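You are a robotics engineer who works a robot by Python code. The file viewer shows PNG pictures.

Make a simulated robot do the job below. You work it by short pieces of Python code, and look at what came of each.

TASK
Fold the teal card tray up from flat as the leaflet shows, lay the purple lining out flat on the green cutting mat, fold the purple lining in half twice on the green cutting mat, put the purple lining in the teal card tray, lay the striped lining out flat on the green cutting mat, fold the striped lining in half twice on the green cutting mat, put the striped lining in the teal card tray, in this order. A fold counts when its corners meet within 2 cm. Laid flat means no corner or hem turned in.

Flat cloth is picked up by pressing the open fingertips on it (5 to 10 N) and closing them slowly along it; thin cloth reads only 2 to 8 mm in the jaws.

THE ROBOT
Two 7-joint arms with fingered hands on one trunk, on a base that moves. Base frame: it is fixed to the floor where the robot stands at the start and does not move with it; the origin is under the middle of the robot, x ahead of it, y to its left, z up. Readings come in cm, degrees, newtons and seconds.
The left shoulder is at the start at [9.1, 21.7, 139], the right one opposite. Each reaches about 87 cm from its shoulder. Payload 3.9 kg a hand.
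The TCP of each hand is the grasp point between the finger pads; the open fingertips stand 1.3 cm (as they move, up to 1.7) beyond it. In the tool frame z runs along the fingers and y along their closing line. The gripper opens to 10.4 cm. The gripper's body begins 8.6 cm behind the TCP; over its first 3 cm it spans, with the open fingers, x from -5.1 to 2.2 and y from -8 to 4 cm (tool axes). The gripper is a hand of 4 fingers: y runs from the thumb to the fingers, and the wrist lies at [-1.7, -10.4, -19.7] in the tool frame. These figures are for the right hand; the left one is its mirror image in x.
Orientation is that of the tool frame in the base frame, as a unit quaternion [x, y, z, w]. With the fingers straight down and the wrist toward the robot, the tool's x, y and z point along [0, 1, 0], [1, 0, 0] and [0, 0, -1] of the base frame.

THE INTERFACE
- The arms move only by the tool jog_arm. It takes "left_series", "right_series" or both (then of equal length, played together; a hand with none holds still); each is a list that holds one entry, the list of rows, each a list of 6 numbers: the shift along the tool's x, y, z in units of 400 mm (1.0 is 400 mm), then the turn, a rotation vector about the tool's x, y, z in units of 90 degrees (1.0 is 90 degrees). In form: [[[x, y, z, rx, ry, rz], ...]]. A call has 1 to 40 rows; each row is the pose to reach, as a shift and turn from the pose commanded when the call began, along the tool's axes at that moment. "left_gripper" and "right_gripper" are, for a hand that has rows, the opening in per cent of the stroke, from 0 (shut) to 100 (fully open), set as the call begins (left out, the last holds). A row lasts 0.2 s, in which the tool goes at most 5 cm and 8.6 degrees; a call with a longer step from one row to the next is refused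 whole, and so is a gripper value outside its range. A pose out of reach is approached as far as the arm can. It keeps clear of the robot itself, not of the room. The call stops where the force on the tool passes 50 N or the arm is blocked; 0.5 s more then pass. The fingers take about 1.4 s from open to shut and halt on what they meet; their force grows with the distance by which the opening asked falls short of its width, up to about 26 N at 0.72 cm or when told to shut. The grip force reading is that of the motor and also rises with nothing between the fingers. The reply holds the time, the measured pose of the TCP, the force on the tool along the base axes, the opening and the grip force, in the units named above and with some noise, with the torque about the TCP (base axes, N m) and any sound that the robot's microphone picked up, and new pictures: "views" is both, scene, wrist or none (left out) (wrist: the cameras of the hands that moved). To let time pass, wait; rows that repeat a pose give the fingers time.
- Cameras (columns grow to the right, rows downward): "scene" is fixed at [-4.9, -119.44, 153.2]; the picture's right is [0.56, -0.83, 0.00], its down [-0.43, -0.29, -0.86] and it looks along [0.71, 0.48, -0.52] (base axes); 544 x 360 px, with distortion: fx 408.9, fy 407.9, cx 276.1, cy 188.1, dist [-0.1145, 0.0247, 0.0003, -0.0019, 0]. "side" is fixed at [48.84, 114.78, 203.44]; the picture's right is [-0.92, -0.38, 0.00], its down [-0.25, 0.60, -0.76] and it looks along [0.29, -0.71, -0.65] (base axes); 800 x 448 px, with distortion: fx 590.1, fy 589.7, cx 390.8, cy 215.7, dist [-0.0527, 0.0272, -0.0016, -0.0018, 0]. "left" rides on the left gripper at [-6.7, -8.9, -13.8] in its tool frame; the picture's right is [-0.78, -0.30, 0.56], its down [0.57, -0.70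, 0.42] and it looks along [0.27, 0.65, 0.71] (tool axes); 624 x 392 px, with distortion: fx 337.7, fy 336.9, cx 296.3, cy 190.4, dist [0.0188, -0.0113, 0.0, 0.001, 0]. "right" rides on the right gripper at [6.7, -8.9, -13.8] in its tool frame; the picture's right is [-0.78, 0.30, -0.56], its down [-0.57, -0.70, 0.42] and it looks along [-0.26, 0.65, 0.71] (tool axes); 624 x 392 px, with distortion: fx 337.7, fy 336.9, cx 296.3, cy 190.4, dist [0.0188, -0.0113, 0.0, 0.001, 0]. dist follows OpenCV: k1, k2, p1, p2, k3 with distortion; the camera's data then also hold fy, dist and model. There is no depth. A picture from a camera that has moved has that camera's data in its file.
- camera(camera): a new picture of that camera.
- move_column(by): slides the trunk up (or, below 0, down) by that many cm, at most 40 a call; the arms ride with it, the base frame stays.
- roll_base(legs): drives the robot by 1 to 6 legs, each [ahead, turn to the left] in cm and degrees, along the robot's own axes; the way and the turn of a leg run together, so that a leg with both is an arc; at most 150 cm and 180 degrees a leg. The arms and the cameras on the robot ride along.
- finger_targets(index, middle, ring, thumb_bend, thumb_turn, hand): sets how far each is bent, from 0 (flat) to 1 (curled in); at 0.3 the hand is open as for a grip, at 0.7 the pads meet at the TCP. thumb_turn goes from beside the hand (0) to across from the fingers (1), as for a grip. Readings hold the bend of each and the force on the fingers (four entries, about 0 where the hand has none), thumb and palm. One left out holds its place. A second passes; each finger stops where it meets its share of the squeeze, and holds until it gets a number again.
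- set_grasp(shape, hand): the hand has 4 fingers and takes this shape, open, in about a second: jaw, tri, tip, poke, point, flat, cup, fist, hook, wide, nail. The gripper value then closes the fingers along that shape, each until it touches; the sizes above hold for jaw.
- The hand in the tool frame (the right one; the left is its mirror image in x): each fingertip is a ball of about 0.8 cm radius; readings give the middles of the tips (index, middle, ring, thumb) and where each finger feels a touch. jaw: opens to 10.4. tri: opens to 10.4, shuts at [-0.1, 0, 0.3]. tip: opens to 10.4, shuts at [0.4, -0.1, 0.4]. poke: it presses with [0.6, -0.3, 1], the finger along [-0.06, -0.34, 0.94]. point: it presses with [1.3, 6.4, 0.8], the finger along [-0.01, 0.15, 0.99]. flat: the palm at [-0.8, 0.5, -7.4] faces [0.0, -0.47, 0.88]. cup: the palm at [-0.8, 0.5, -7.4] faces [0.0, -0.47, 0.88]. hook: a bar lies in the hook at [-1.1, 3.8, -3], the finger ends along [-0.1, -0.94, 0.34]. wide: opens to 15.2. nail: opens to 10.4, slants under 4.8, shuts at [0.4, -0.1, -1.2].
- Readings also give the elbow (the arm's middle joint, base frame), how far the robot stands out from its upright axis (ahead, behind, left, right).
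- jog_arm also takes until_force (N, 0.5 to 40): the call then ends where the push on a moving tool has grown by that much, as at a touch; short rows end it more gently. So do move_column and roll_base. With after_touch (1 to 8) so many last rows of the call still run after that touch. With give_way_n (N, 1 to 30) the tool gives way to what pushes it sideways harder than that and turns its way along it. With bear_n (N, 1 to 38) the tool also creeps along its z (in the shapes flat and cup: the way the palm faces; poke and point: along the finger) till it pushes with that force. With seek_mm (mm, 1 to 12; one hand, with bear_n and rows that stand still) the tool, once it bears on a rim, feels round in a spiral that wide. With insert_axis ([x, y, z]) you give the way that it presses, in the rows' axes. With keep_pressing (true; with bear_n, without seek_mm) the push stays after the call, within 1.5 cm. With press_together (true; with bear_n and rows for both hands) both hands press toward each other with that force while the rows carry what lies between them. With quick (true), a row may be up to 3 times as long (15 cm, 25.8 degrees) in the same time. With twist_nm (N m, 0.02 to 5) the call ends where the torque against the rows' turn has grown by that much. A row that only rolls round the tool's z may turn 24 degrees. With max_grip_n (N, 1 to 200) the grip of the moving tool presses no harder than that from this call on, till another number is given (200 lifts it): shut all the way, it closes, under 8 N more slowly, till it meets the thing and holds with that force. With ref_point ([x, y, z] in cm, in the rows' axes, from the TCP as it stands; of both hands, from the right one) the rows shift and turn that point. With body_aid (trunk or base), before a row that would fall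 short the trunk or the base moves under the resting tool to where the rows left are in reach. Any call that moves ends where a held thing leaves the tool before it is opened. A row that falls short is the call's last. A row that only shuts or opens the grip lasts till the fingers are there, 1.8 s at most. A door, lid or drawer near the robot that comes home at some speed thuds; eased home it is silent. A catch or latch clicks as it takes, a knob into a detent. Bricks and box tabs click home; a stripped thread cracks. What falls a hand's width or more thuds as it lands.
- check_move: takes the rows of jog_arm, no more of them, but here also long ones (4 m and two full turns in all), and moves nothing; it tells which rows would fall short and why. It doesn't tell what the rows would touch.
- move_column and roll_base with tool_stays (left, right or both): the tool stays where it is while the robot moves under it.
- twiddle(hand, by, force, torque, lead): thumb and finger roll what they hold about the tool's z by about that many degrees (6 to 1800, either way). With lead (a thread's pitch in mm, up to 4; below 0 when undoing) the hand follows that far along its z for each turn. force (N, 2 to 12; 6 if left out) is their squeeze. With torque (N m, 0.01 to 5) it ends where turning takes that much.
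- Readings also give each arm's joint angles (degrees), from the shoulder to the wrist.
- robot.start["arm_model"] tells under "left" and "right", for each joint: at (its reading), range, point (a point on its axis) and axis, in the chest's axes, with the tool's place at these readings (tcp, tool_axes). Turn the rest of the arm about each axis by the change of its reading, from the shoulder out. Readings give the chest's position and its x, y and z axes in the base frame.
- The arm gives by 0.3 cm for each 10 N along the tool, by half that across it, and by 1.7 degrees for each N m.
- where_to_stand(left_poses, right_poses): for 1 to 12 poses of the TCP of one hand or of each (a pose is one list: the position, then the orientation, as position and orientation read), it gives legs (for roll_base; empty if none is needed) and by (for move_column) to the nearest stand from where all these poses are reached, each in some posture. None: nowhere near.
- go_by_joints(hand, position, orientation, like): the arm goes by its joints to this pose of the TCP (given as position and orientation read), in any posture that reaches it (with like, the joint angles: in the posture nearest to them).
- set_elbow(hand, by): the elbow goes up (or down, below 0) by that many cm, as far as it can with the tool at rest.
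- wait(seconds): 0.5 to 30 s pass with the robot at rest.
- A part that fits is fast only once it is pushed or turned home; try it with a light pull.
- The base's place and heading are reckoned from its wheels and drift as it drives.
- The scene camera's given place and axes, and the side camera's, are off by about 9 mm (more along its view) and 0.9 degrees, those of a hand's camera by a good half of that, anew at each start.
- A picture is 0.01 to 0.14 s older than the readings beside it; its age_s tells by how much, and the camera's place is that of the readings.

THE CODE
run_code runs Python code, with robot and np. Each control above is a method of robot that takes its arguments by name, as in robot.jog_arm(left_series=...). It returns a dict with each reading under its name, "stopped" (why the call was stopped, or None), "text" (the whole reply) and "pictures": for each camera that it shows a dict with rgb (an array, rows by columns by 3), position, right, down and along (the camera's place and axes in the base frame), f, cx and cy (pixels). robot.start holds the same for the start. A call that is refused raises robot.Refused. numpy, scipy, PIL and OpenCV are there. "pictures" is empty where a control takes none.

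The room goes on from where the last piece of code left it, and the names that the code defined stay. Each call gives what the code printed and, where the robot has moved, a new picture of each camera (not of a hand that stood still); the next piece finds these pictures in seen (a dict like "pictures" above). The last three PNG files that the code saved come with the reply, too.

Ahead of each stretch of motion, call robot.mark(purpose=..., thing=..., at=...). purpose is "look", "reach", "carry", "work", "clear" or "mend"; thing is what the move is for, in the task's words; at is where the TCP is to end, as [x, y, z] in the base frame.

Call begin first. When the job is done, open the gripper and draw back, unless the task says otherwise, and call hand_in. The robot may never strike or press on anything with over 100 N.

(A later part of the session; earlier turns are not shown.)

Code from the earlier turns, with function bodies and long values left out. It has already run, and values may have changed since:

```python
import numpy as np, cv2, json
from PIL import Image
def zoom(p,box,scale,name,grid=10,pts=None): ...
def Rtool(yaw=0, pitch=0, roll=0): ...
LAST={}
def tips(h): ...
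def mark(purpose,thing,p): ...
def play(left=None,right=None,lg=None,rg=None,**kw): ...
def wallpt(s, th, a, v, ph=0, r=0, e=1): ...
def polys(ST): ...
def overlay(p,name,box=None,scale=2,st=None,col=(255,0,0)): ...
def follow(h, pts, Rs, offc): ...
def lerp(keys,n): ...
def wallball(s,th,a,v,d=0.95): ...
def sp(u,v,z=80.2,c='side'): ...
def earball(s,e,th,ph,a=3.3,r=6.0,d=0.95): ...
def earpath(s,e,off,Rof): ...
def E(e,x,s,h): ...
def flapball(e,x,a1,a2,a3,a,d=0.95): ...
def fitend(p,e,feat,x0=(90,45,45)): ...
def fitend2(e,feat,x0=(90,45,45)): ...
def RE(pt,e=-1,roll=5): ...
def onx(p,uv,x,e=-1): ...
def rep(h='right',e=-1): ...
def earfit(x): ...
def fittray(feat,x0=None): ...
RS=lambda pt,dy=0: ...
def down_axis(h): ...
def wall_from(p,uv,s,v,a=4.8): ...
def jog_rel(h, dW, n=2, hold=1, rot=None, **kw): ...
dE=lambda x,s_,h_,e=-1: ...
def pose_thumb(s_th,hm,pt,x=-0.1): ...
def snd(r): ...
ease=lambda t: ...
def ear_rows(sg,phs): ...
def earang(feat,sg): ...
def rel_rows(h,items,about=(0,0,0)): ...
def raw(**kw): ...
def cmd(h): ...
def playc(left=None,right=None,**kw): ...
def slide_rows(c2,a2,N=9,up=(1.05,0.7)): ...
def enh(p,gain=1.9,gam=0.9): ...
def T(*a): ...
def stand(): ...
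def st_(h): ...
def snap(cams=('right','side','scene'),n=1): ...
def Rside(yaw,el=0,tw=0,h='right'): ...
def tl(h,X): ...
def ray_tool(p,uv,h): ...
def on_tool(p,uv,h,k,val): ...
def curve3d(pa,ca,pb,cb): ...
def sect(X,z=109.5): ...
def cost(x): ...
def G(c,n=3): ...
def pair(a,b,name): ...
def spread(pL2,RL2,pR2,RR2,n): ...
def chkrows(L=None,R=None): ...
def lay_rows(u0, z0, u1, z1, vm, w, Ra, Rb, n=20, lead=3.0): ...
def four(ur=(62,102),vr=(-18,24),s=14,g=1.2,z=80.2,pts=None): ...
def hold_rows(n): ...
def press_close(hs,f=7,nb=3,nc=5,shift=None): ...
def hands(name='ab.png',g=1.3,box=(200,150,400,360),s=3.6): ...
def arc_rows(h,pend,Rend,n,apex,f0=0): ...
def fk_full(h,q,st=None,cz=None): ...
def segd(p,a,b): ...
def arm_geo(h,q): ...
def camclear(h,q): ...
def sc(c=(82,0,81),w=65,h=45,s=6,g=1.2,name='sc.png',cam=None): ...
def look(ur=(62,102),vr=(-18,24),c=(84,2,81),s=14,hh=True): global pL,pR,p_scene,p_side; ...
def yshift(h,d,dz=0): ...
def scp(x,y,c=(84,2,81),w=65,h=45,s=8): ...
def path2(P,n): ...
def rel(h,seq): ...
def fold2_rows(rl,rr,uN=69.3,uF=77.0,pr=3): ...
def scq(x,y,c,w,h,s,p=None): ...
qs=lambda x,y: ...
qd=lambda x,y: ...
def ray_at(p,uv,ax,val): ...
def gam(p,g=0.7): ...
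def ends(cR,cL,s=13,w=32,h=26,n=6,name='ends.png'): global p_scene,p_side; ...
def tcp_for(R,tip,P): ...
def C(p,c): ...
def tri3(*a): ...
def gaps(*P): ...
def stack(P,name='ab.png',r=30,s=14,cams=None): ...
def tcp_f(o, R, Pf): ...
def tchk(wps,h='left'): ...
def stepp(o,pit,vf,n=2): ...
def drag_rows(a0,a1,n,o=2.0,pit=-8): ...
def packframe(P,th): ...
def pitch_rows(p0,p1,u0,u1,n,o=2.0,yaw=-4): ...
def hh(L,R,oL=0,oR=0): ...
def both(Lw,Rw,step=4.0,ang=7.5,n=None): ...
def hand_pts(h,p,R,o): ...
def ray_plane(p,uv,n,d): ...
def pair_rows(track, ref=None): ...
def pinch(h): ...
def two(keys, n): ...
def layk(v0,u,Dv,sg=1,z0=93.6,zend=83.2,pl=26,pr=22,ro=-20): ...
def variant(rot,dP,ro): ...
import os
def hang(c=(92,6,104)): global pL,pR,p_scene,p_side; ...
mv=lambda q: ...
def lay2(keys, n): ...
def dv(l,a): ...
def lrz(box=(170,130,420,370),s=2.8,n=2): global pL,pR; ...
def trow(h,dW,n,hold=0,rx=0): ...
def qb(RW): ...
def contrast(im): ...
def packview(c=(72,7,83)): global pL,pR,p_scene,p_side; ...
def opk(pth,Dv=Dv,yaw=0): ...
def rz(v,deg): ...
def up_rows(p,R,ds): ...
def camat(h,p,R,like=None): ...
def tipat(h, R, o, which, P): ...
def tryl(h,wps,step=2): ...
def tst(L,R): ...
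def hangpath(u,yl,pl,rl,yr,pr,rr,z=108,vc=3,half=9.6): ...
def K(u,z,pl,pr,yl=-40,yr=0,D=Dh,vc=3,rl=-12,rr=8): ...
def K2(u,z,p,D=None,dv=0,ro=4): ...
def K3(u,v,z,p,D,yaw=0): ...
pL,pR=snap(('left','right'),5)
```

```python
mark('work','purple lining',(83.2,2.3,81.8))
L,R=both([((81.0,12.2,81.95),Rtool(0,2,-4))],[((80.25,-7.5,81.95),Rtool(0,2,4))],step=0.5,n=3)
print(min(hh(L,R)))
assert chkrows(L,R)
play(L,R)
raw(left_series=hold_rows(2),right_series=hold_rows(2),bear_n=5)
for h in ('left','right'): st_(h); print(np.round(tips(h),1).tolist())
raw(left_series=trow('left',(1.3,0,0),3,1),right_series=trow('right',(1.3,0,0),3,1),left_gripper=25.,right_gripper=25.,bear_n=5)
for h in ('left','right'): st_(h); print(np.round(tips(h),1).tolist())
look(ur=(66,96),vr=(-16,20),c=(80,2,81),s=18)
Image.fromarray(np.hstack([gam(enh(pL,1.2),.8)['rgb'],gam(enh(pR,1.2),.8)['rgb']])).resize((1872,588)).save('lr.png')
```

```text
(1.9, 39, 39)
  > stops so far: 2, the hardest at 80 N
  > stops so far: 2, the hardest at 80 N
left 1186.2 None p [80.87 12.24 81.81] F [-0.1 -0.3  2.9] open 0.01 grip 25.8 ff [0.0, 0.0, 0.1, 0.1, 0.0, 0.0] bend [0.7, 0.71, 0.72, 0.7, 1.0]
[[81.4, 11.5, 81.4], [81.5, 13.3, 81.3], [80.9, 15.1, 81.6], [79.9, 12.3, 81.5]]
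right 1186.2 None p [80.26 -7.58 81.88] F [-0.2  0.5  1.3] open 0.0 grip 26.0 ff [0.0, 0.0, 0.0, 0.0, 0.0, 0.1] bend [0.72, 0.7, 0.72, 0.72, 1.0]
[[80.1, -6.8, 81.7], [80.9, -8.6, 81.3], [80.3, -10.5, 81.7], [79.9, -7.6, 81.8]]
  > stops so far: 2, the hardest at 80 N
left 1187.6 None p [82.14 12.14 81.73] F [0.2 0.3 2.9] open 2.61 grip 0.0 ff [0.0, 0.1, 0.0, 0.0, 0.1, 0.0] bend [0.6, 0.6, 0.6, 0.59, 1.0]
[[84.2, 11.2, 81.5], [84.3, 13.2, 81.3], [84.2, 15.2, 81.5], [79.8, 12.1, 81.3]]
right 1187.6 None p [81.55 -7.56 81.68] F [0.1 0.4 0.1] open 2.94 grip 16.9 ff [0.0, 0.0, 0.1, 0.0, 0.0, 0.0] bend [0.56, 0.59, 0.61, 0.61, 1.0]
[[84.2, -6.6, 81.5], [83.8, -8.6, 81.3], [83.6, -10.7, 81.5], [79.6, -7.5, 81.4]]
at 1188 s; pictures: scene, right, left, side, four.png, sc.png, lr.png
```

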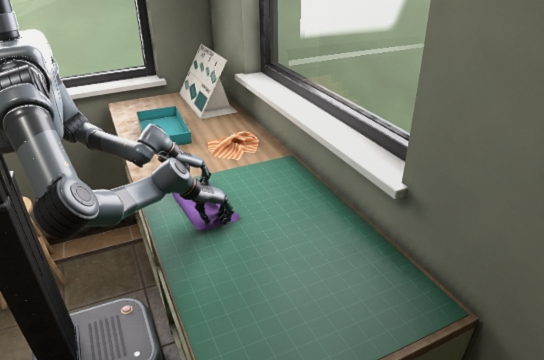

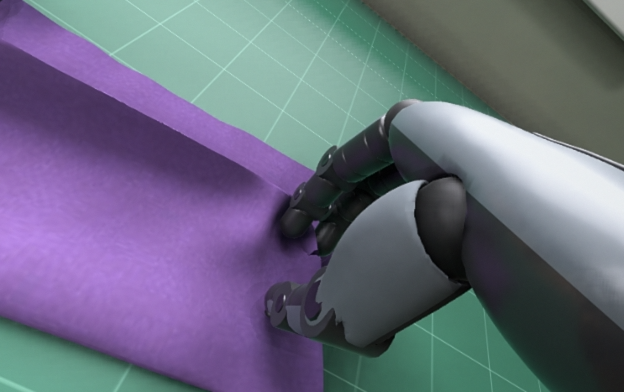

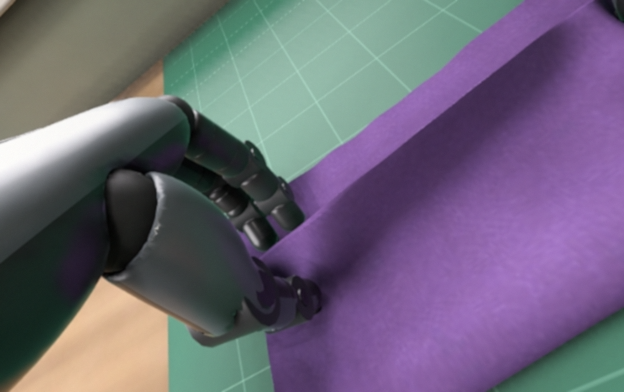

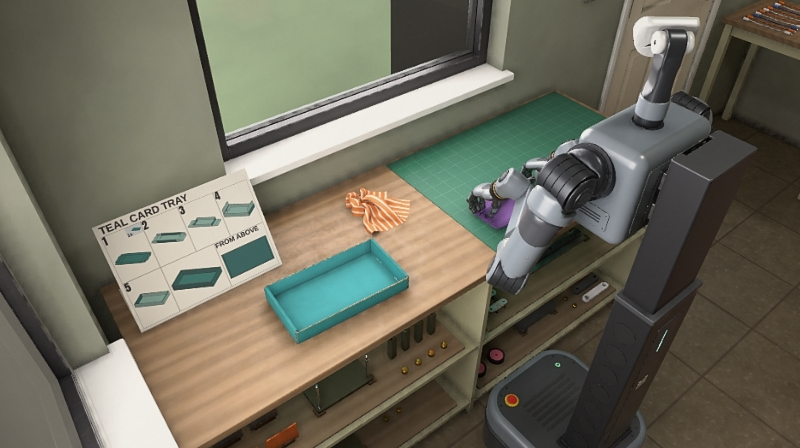

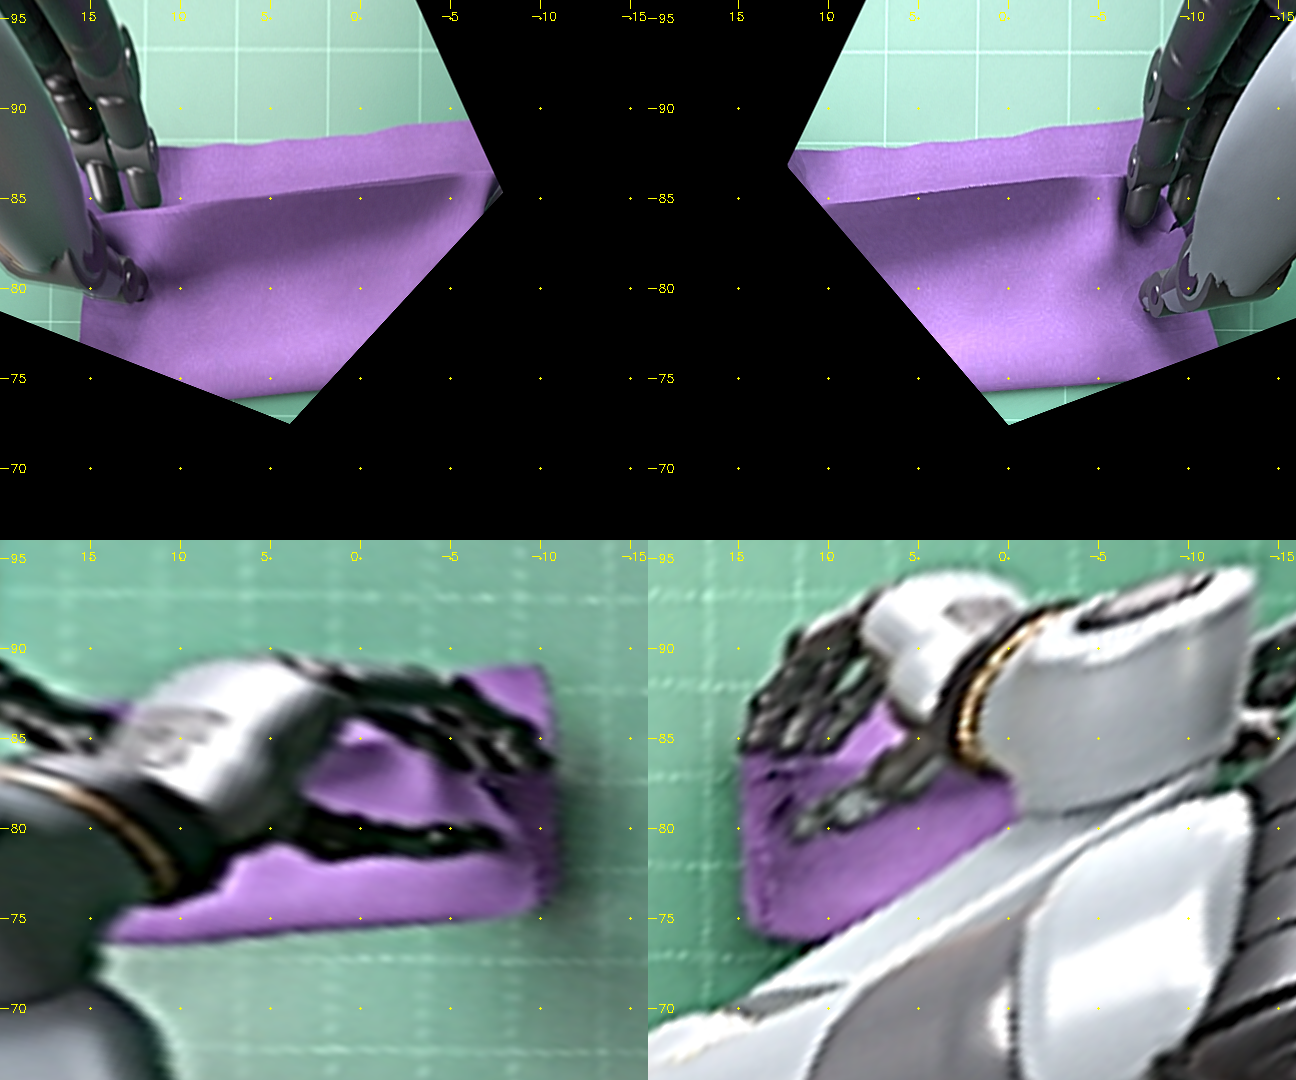

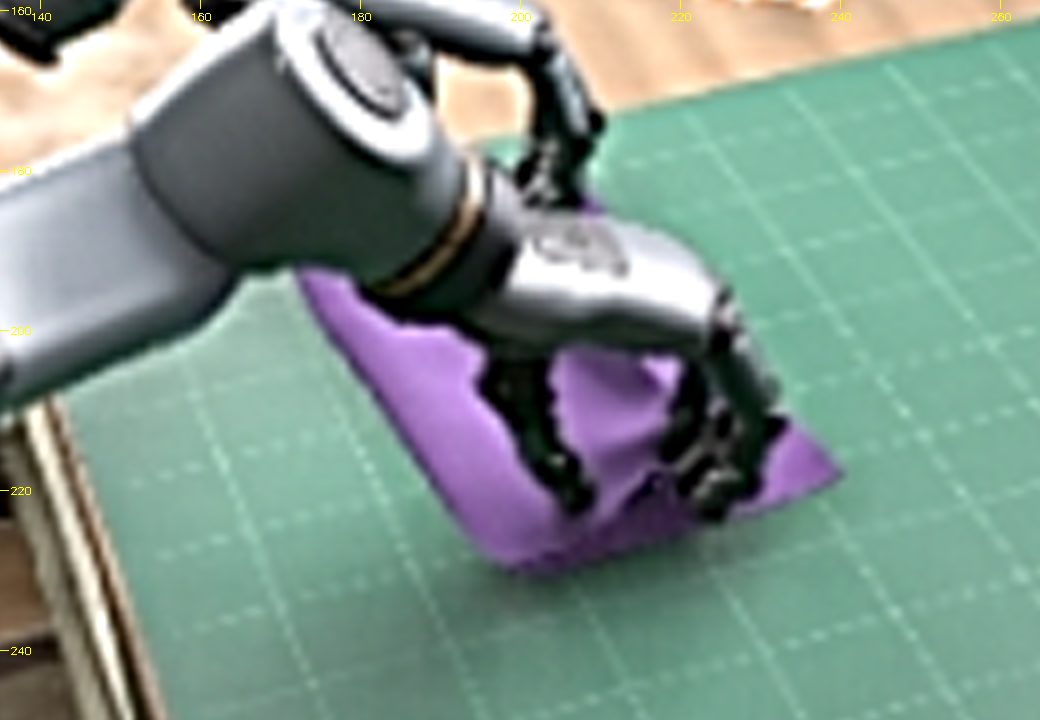

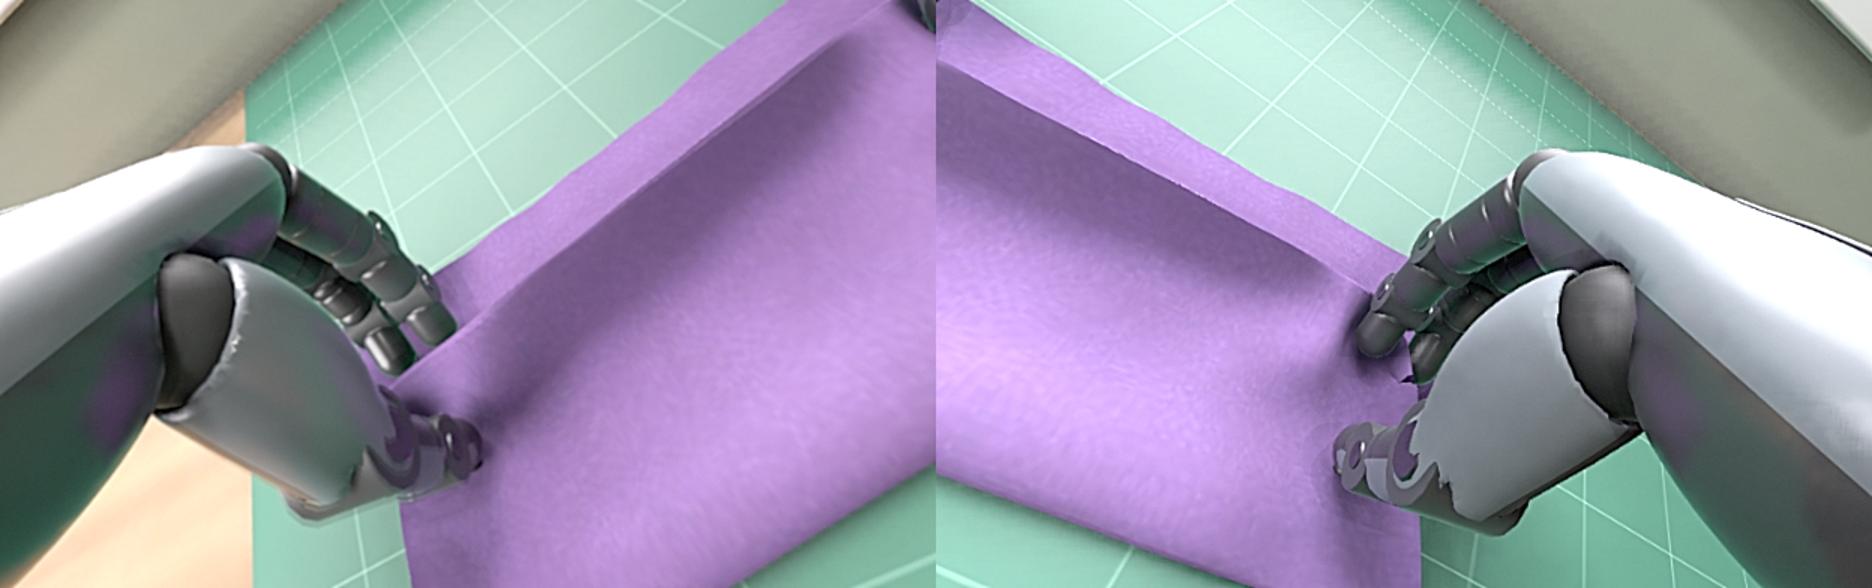

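```python
pL,pR,p_scene=snap(('left','right','scene'),5)
zoom(gam(enh(pR,1.3),.65),(230,150,380,350),6,'b.png',20)
zoom(gam(enh(pL,1.2),.7),(220,150,370,350),6,'a.png',20)
pair('a.png','b.png','lr.png');os.remove('a.png');os.remove('b.png')
sc((82,-9,81),w=26,h=20,s=22,g=1.6)
print(LAST['text'])
```

```text
time_s: 1187.6
left_position: [77.15, -30.69, 81.73]
left_orientation: [0.867, 0.496, -0.021, 0.034]
left_contact_force: [0.3, 0.2, 2.9]
left_wrist_torque: [0.02, 0.05, 0.02]
left_opening: 2.61
left_grip_force: 0.0
left_shape: jaw
left_bend: [0.6, 0.6, 0.6, 0.59, 1.0]
left_finger forces: [0.0, 0.1, 0.0, 0.0, 0.1, 0.0]
left_fingertips: [[-0.91, 2.03, 0.39], [1.1, 2.14, 0.4], [3.07, 2.05, 0.11], [-0.03, -2.34, 0.37]]
left_joint angles: [8.4, 17.8, -54.7, 100.9, -16.1, -68.1, 65.5]
left_elbow: [62.13, 11.62, 99.93]
right_position: [66.76, -47.44, 81.68]
right_orientation: [0.865, 0.5, 0.038, -0.004]
right_contact_force: [0.3, 0.3, 0.1]
right_wrist_torque: [-0.05, 0.0, 0.03]
right_opening: 2.94
right_grip_force: 16.9
right_shape: jaw
right_bend: [0.56, 0.59, 0.61, 0.61, 1.0]
right_finger forces: [0.0, 0.0, 0.1, 0.0, 0.0, 0.0]
right_fingertips: [[0.9, 2.61, 0.33], [-1.05, 2.23, 0.36], [-3.13, 2.0, 0.02], [0.0, -1.91, 0.26]]
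right_joint angles: [9.2, 60.2, -56.6, 115.6, 0.1, -49.4, 78.4]
right_elbow: [23.65, -52.63, 111.34]
left joints allow a turn about the tool's z of: [260.0, -50.0]
right joints allow a turn about the tool's z of: [60.0, -350.0]
trunk travel left (down, up): [-72.9, 21.1]
robot x, y, heading: [35.66, -6.57, -30.4]
stands out: [53.5, 24.4, 35.7, 53.5]
chest position: [36.0, -6.64, 127.6]
chest axes: [[0.862, -0.507, 0.0001], [0.507, 0.862, 0.0001], [-0.0001, 0.0, 1.0]]
stops so far: 2, the hardest at 80 N
at 1188 s; pictures: lr.png, sc.png
```

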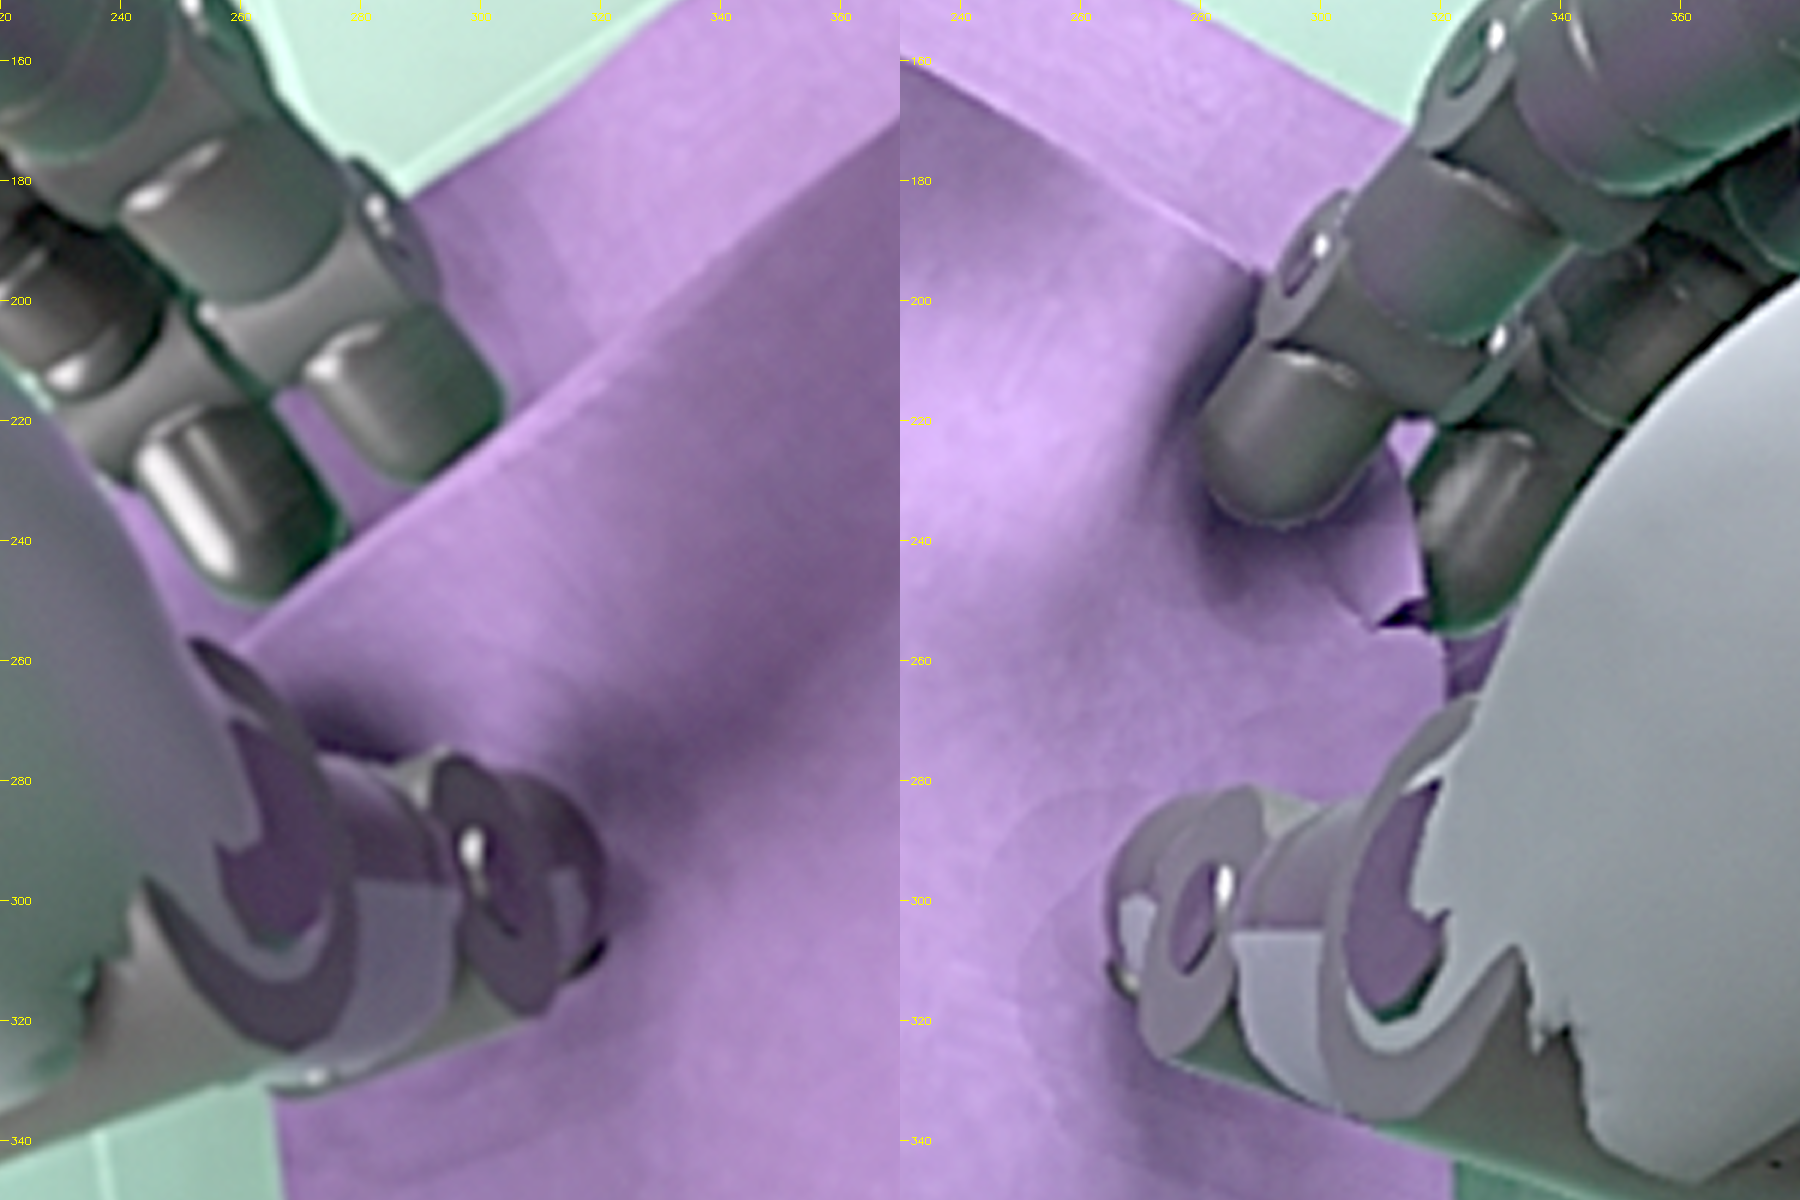

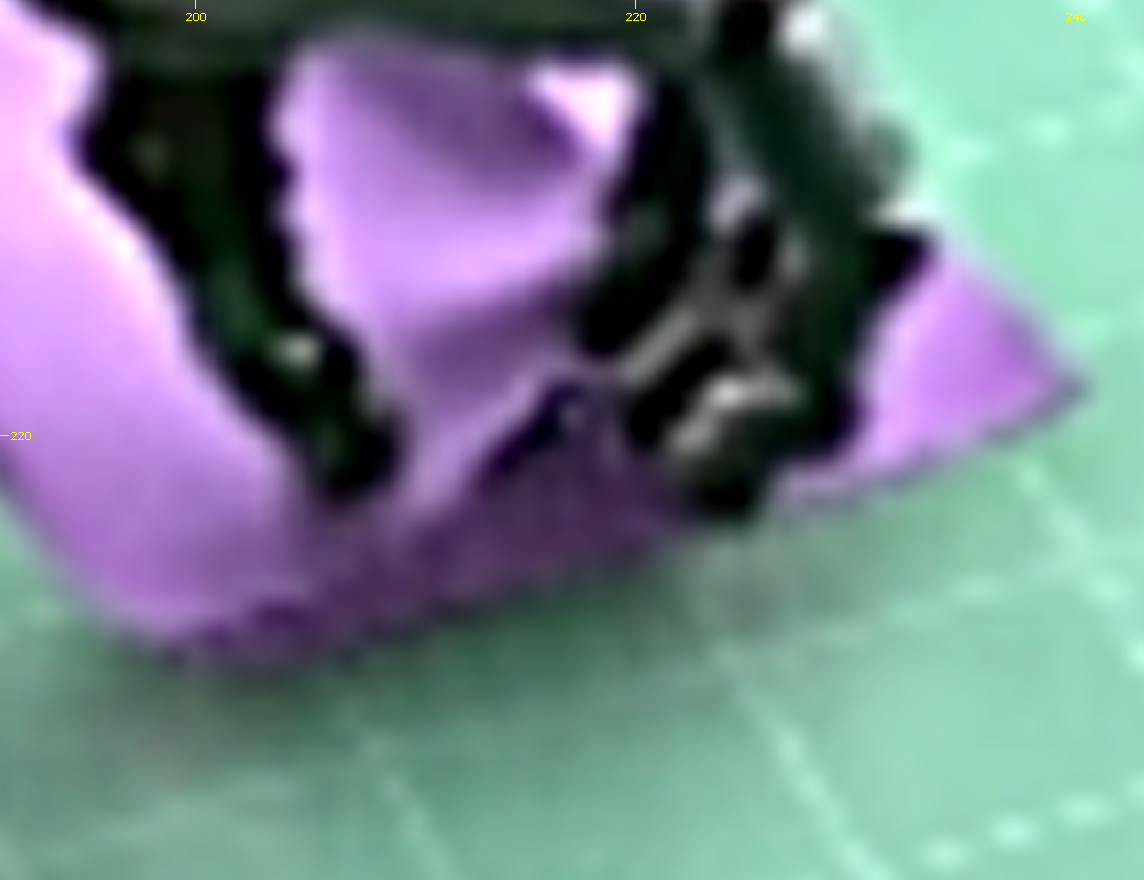

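```python
pL,pR=snap(('left','right'),10)
def loc(p,s=9,k=5):
    q=dict(p);im=p['rgb'].astype(np.float32);g=im.mean(2);g=cv2.GaussianBlur(g,(0,0),0.8)
    d=(g-cv2.GaussianBlur(g,(0,0),s))/ (cv2.GaussianBlur(g,(0,0),s)+10)
    o=np.clip(128+d*128*k,0,255).astype(np.uint8);q['rgb']=np.dstack([o]*3);return q
zoom(loc(pL,6,12),(230,0,624,300),3.2,'a.png',20)
zoom(loc(pR,6,12),(0,0,380,300),3.2,'b.png',20)
```

```text
at 1188 s; pictures: a.png, b.png
```

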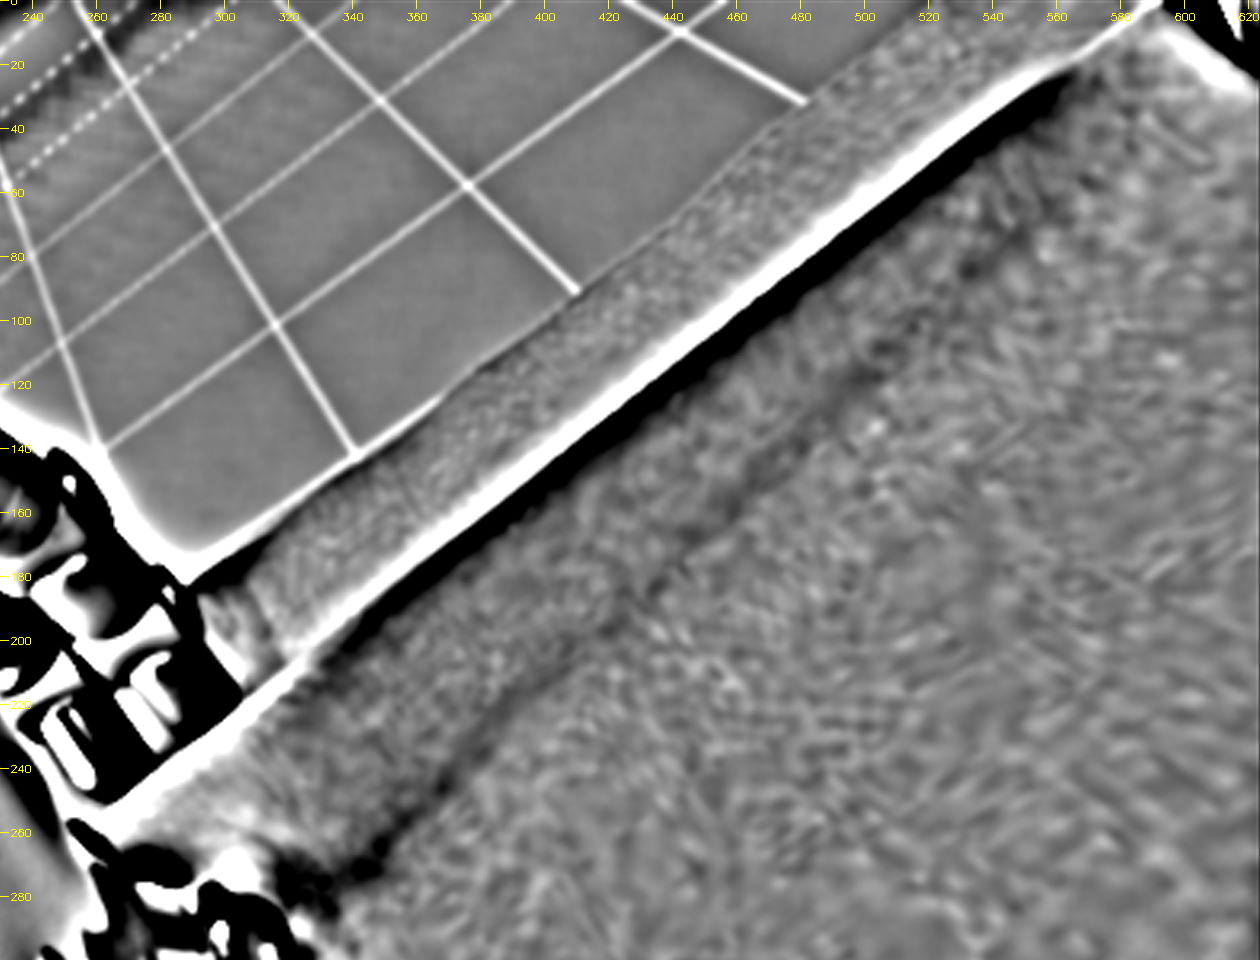

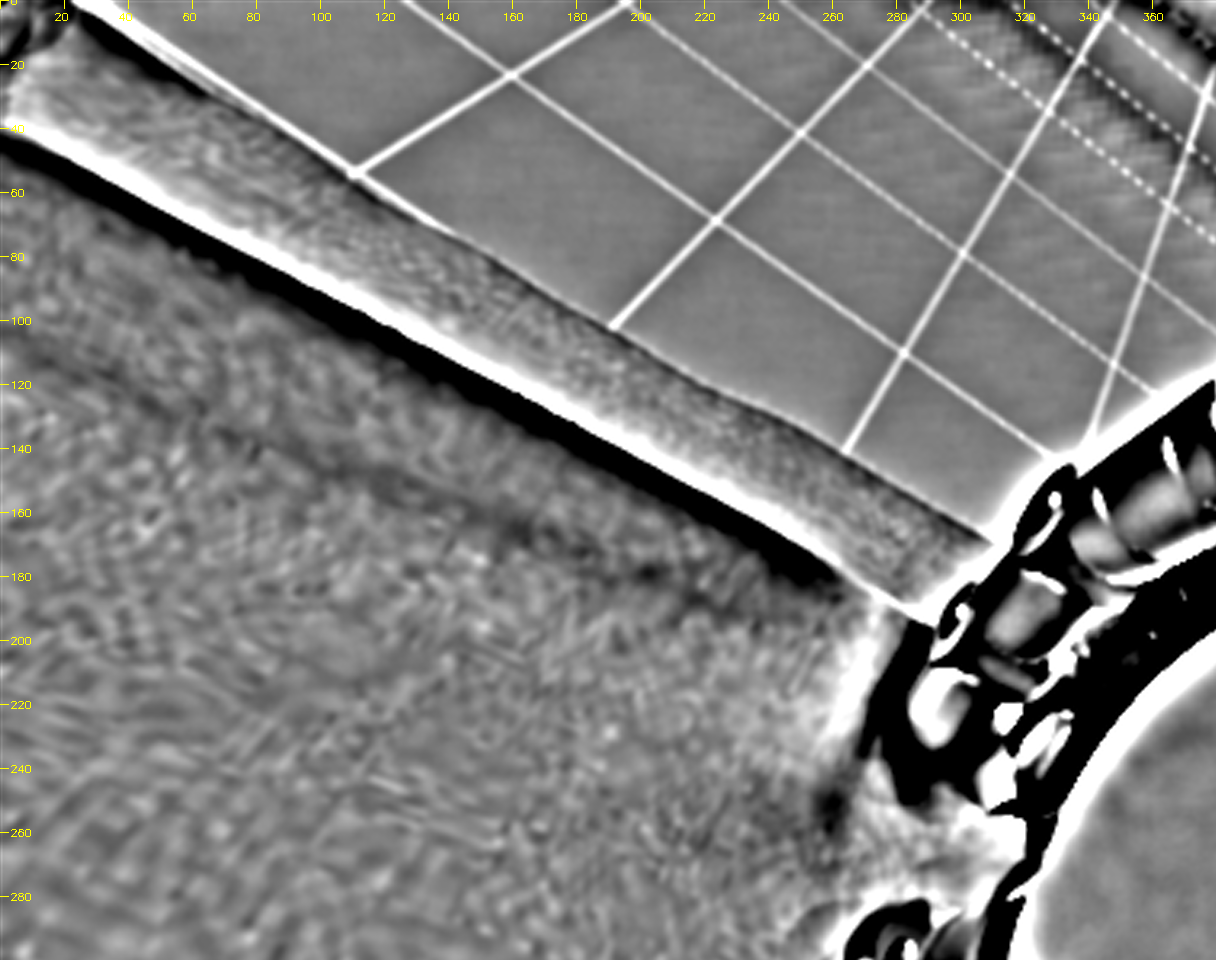

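```python
raw(left_series=hold_rows(4),right_series=trow('right',(0,0,0),2,2,rx=-1.0),bear_n=7)
for h in ('left','right'): st_(h); print(np.round(tips(h),2).tolist())
raw(left_series=trow('left',(0.65,0,0),2,2),right_series=trow('right',(1.1,0,0),2,2),left_gripper=38.,right_gripper=48.,bear_n=7)
for h in ('left','right'): st_(h); print(np.round(tips(h),2).tolist())
look(ur=(66,96),vr=(-16,20),c=(82,0,81),s=18)
Image.fromarray(np.hstack([gam(enh(pL,1.2),.8)['rgb'],gam(enh(pR,1.2),.8)['rgb']])).resize((1872,588)).save('lr.png')
```

```text
> stops so far: 2, the hardest at 80 N
left 1189.7 None p [82.14 12.04 81.81] F [-1.7  0.3  8.9] open 2.44 grip 0.1 ff [0.0, 0.0, 0.0, 0.0, 0.1, 0.0] bend [0.6, 0.6, 0.6, 0.61, 1.0]
[[84.18, 11.09, 81.56], [84.3, 13.09, 81.41], [84.22, 15.08, 81.55], [79.97, 11.96, 81.39]]
right 1189.7 None p [81.53 -7.59 81.68] F [-0.  -1.2  7.8] open 2.5 grip 0.0 ff [0.0, 0.0, 0.0, 0.0, 0.0, 0.0] bend [0.6, 0.6, 0.6, 0.61, 1.0]
[[83.6, -6.64, 81.46], [83.63, -8.66, 81.3], [83.65, -10.66, 81.69], [79.5, -7.54, 81.28]]
  > stops so far: 2, the hardest at 80 N
left 1191.0 None p [82.77 12.08 81.72] F [ 1.  -0.1  5.8] open 4.1 grip 0.1 ff [0.1, 0.1, 0.0, 0.0, 0.1, 0.0] bend [0.55, 0.55, 0.54, 0.52, 1.0]
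[[85.55, 11.03, 81.47], [85.44, 13.06, 81.39], [85.64, 15.18, 81.5], [79.78, 12.08, 81.37]]
right 1191.0 None p [82.81 -7.6  81.57] F [-0.4  0.3  5.3] open 5.44 grip 0.1 ff [0.1, 0.0, 0.0, 0.0, 0.0, 0.0] bend [0.51, 0.51, 0.51, 0.48, 0.99]
[[86.11, -6.58, 81.42], [86.05, -8.68, 81.33], [86.12, -10.74, 81.45], [78.76, -7.42, 81.14]]
at 1191 s; pictures: scene, right, left, side, four.png, sc.png, lr.png
```

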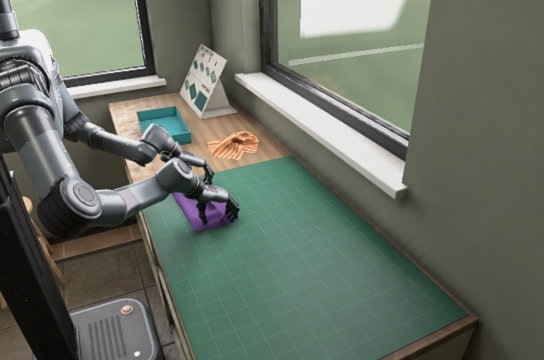

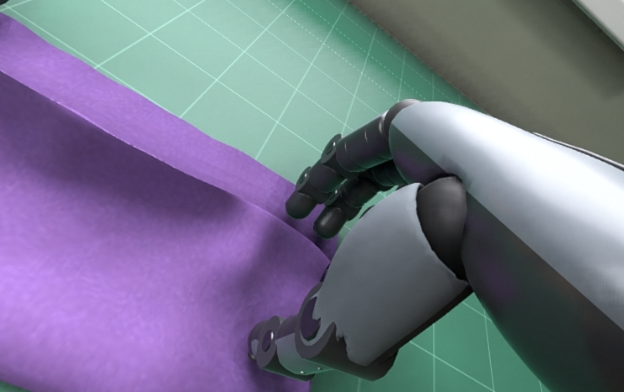

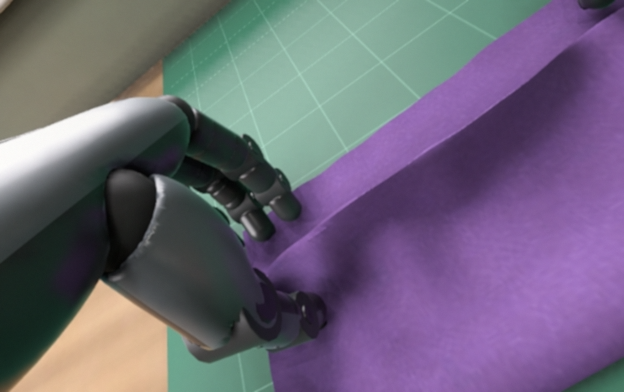

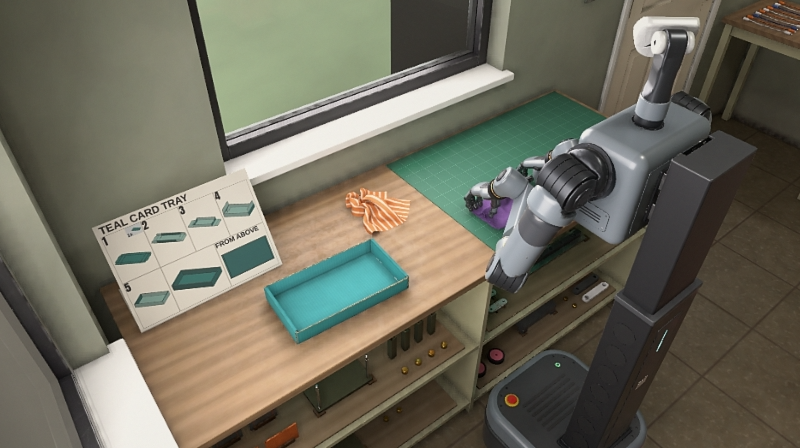

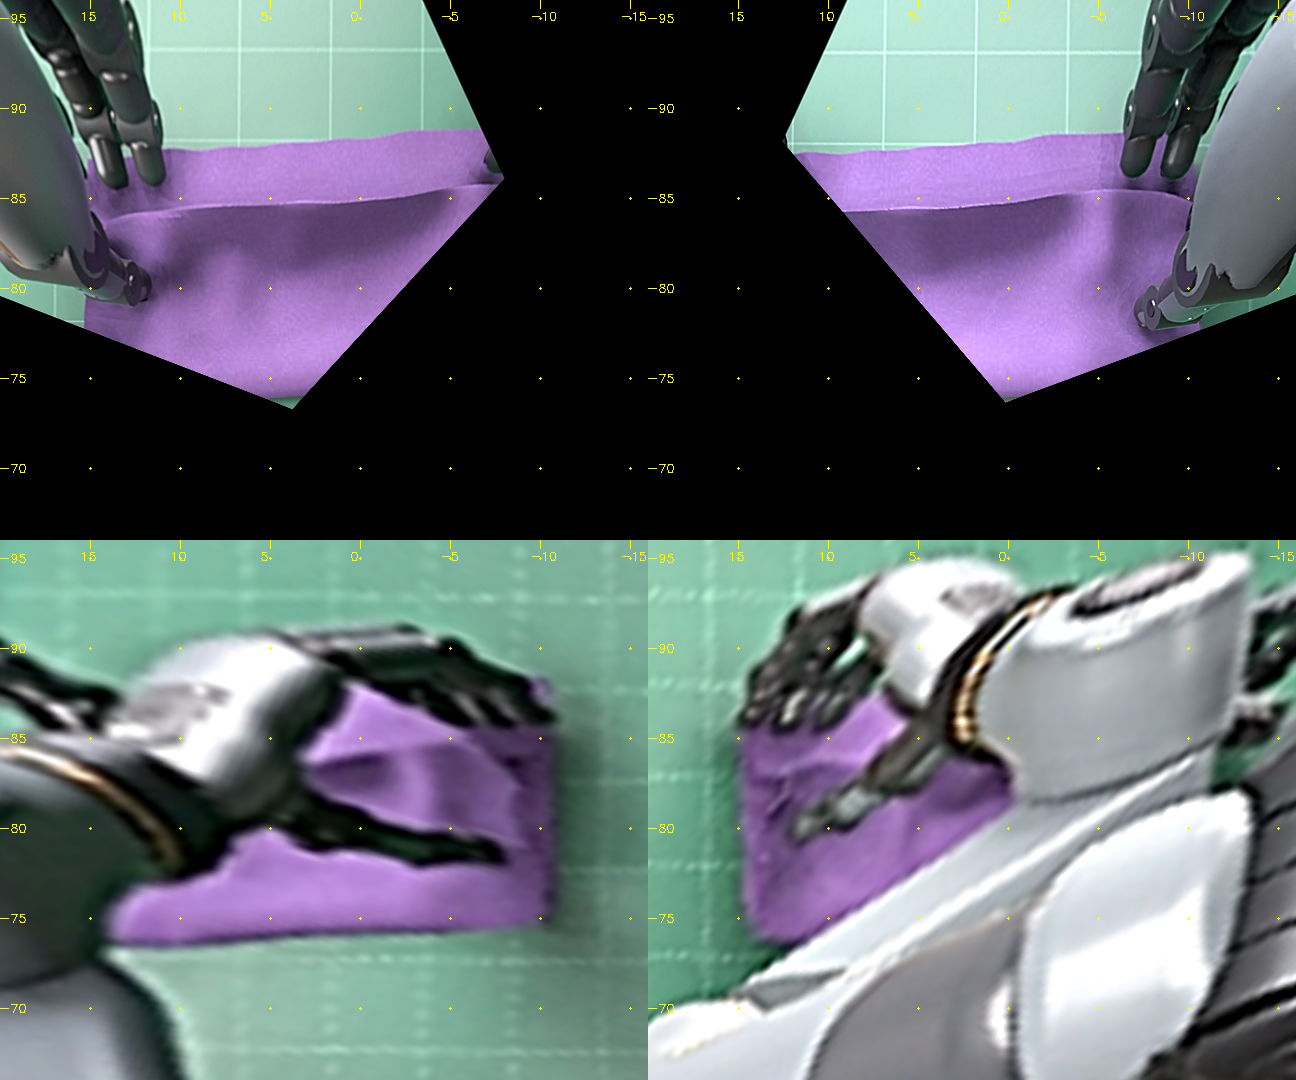

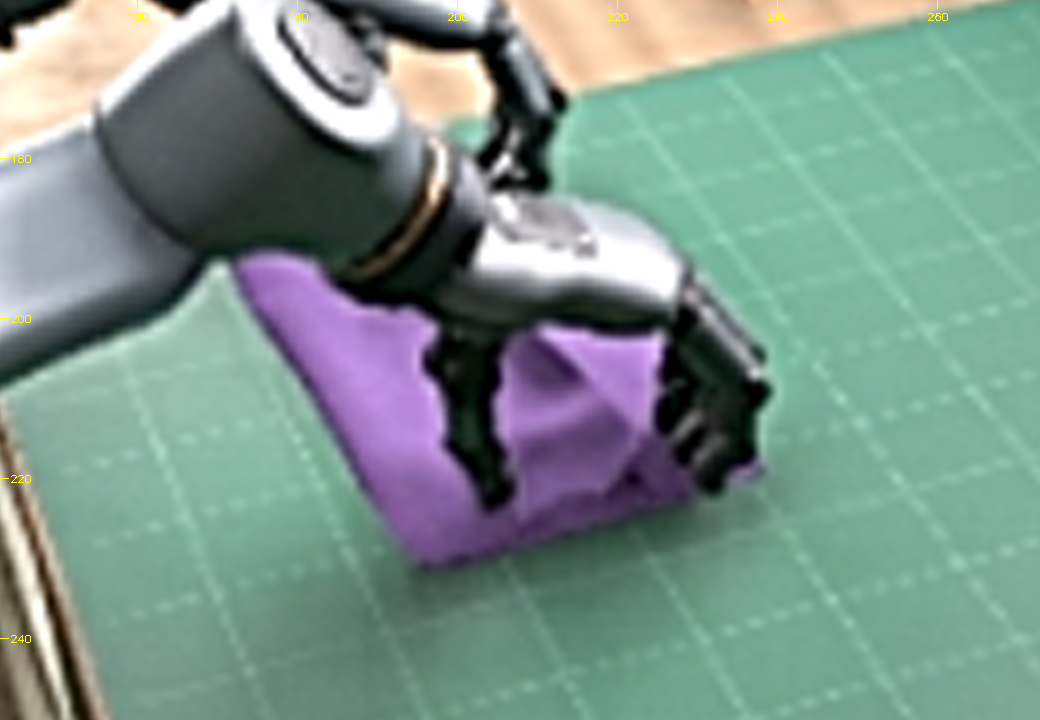

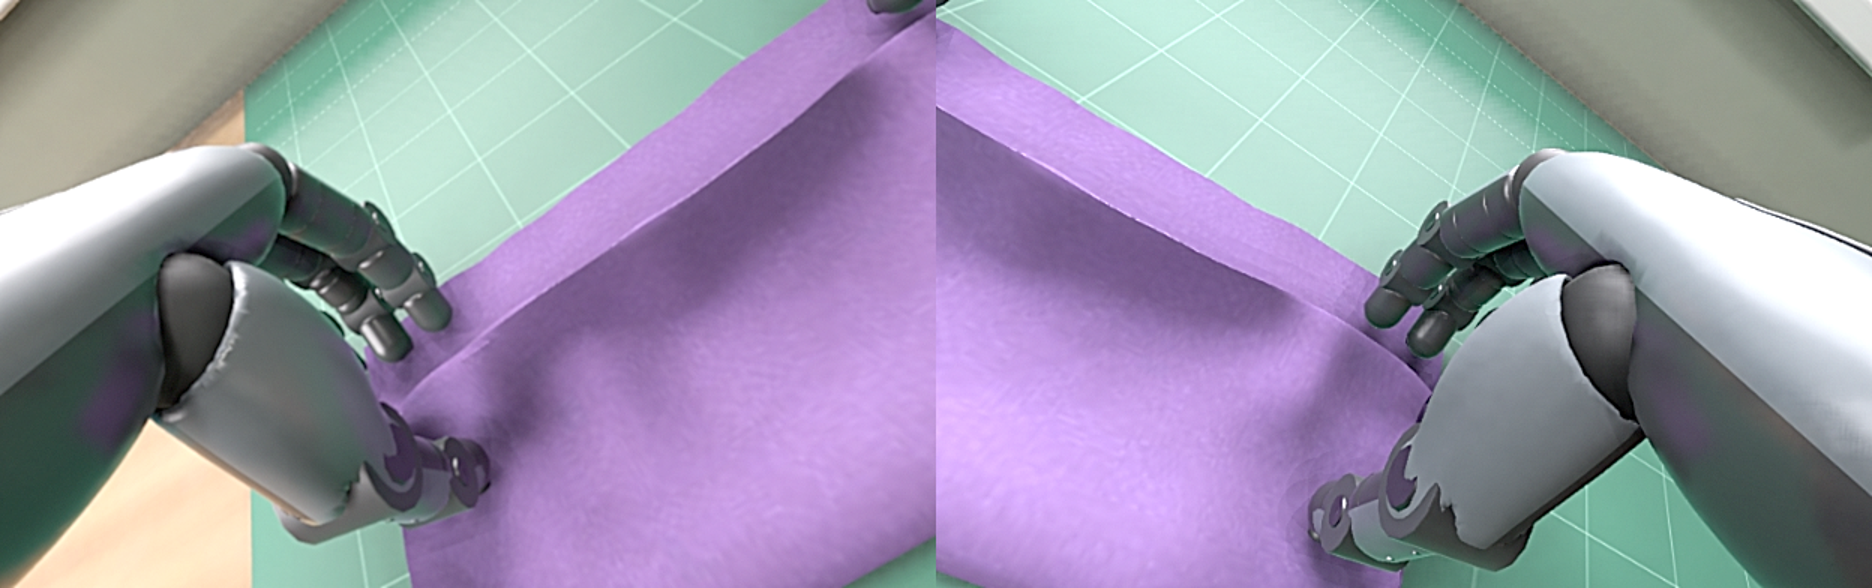

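```python
pL,pR,p_scene,p_side=snap(('left','right','scene','side'),12)
sc((83,-8,81),w=20,h=16,s=24,g=1.7)
sc((83,13,81),w=20,h=16,s=24,g=1.6,name='sd.png',cam=p_side);pair('sc.png','sd.png','a.png');os.remove('sc.png');os.remove('sd.png')
zoom(gam(enh(pR,1.3),.65),(230,170,380,320),6,'b_.png',20)
zoom(gam(enh(pL,1.2),.7),(220,170,370,320),6,'a_.png',20)
pair('a_.png','b_.png','lr.png');os.remove('a_.png');os.remove('b_.png')
```

```text
at 1191 s; pictures: a.png, lr.png
```

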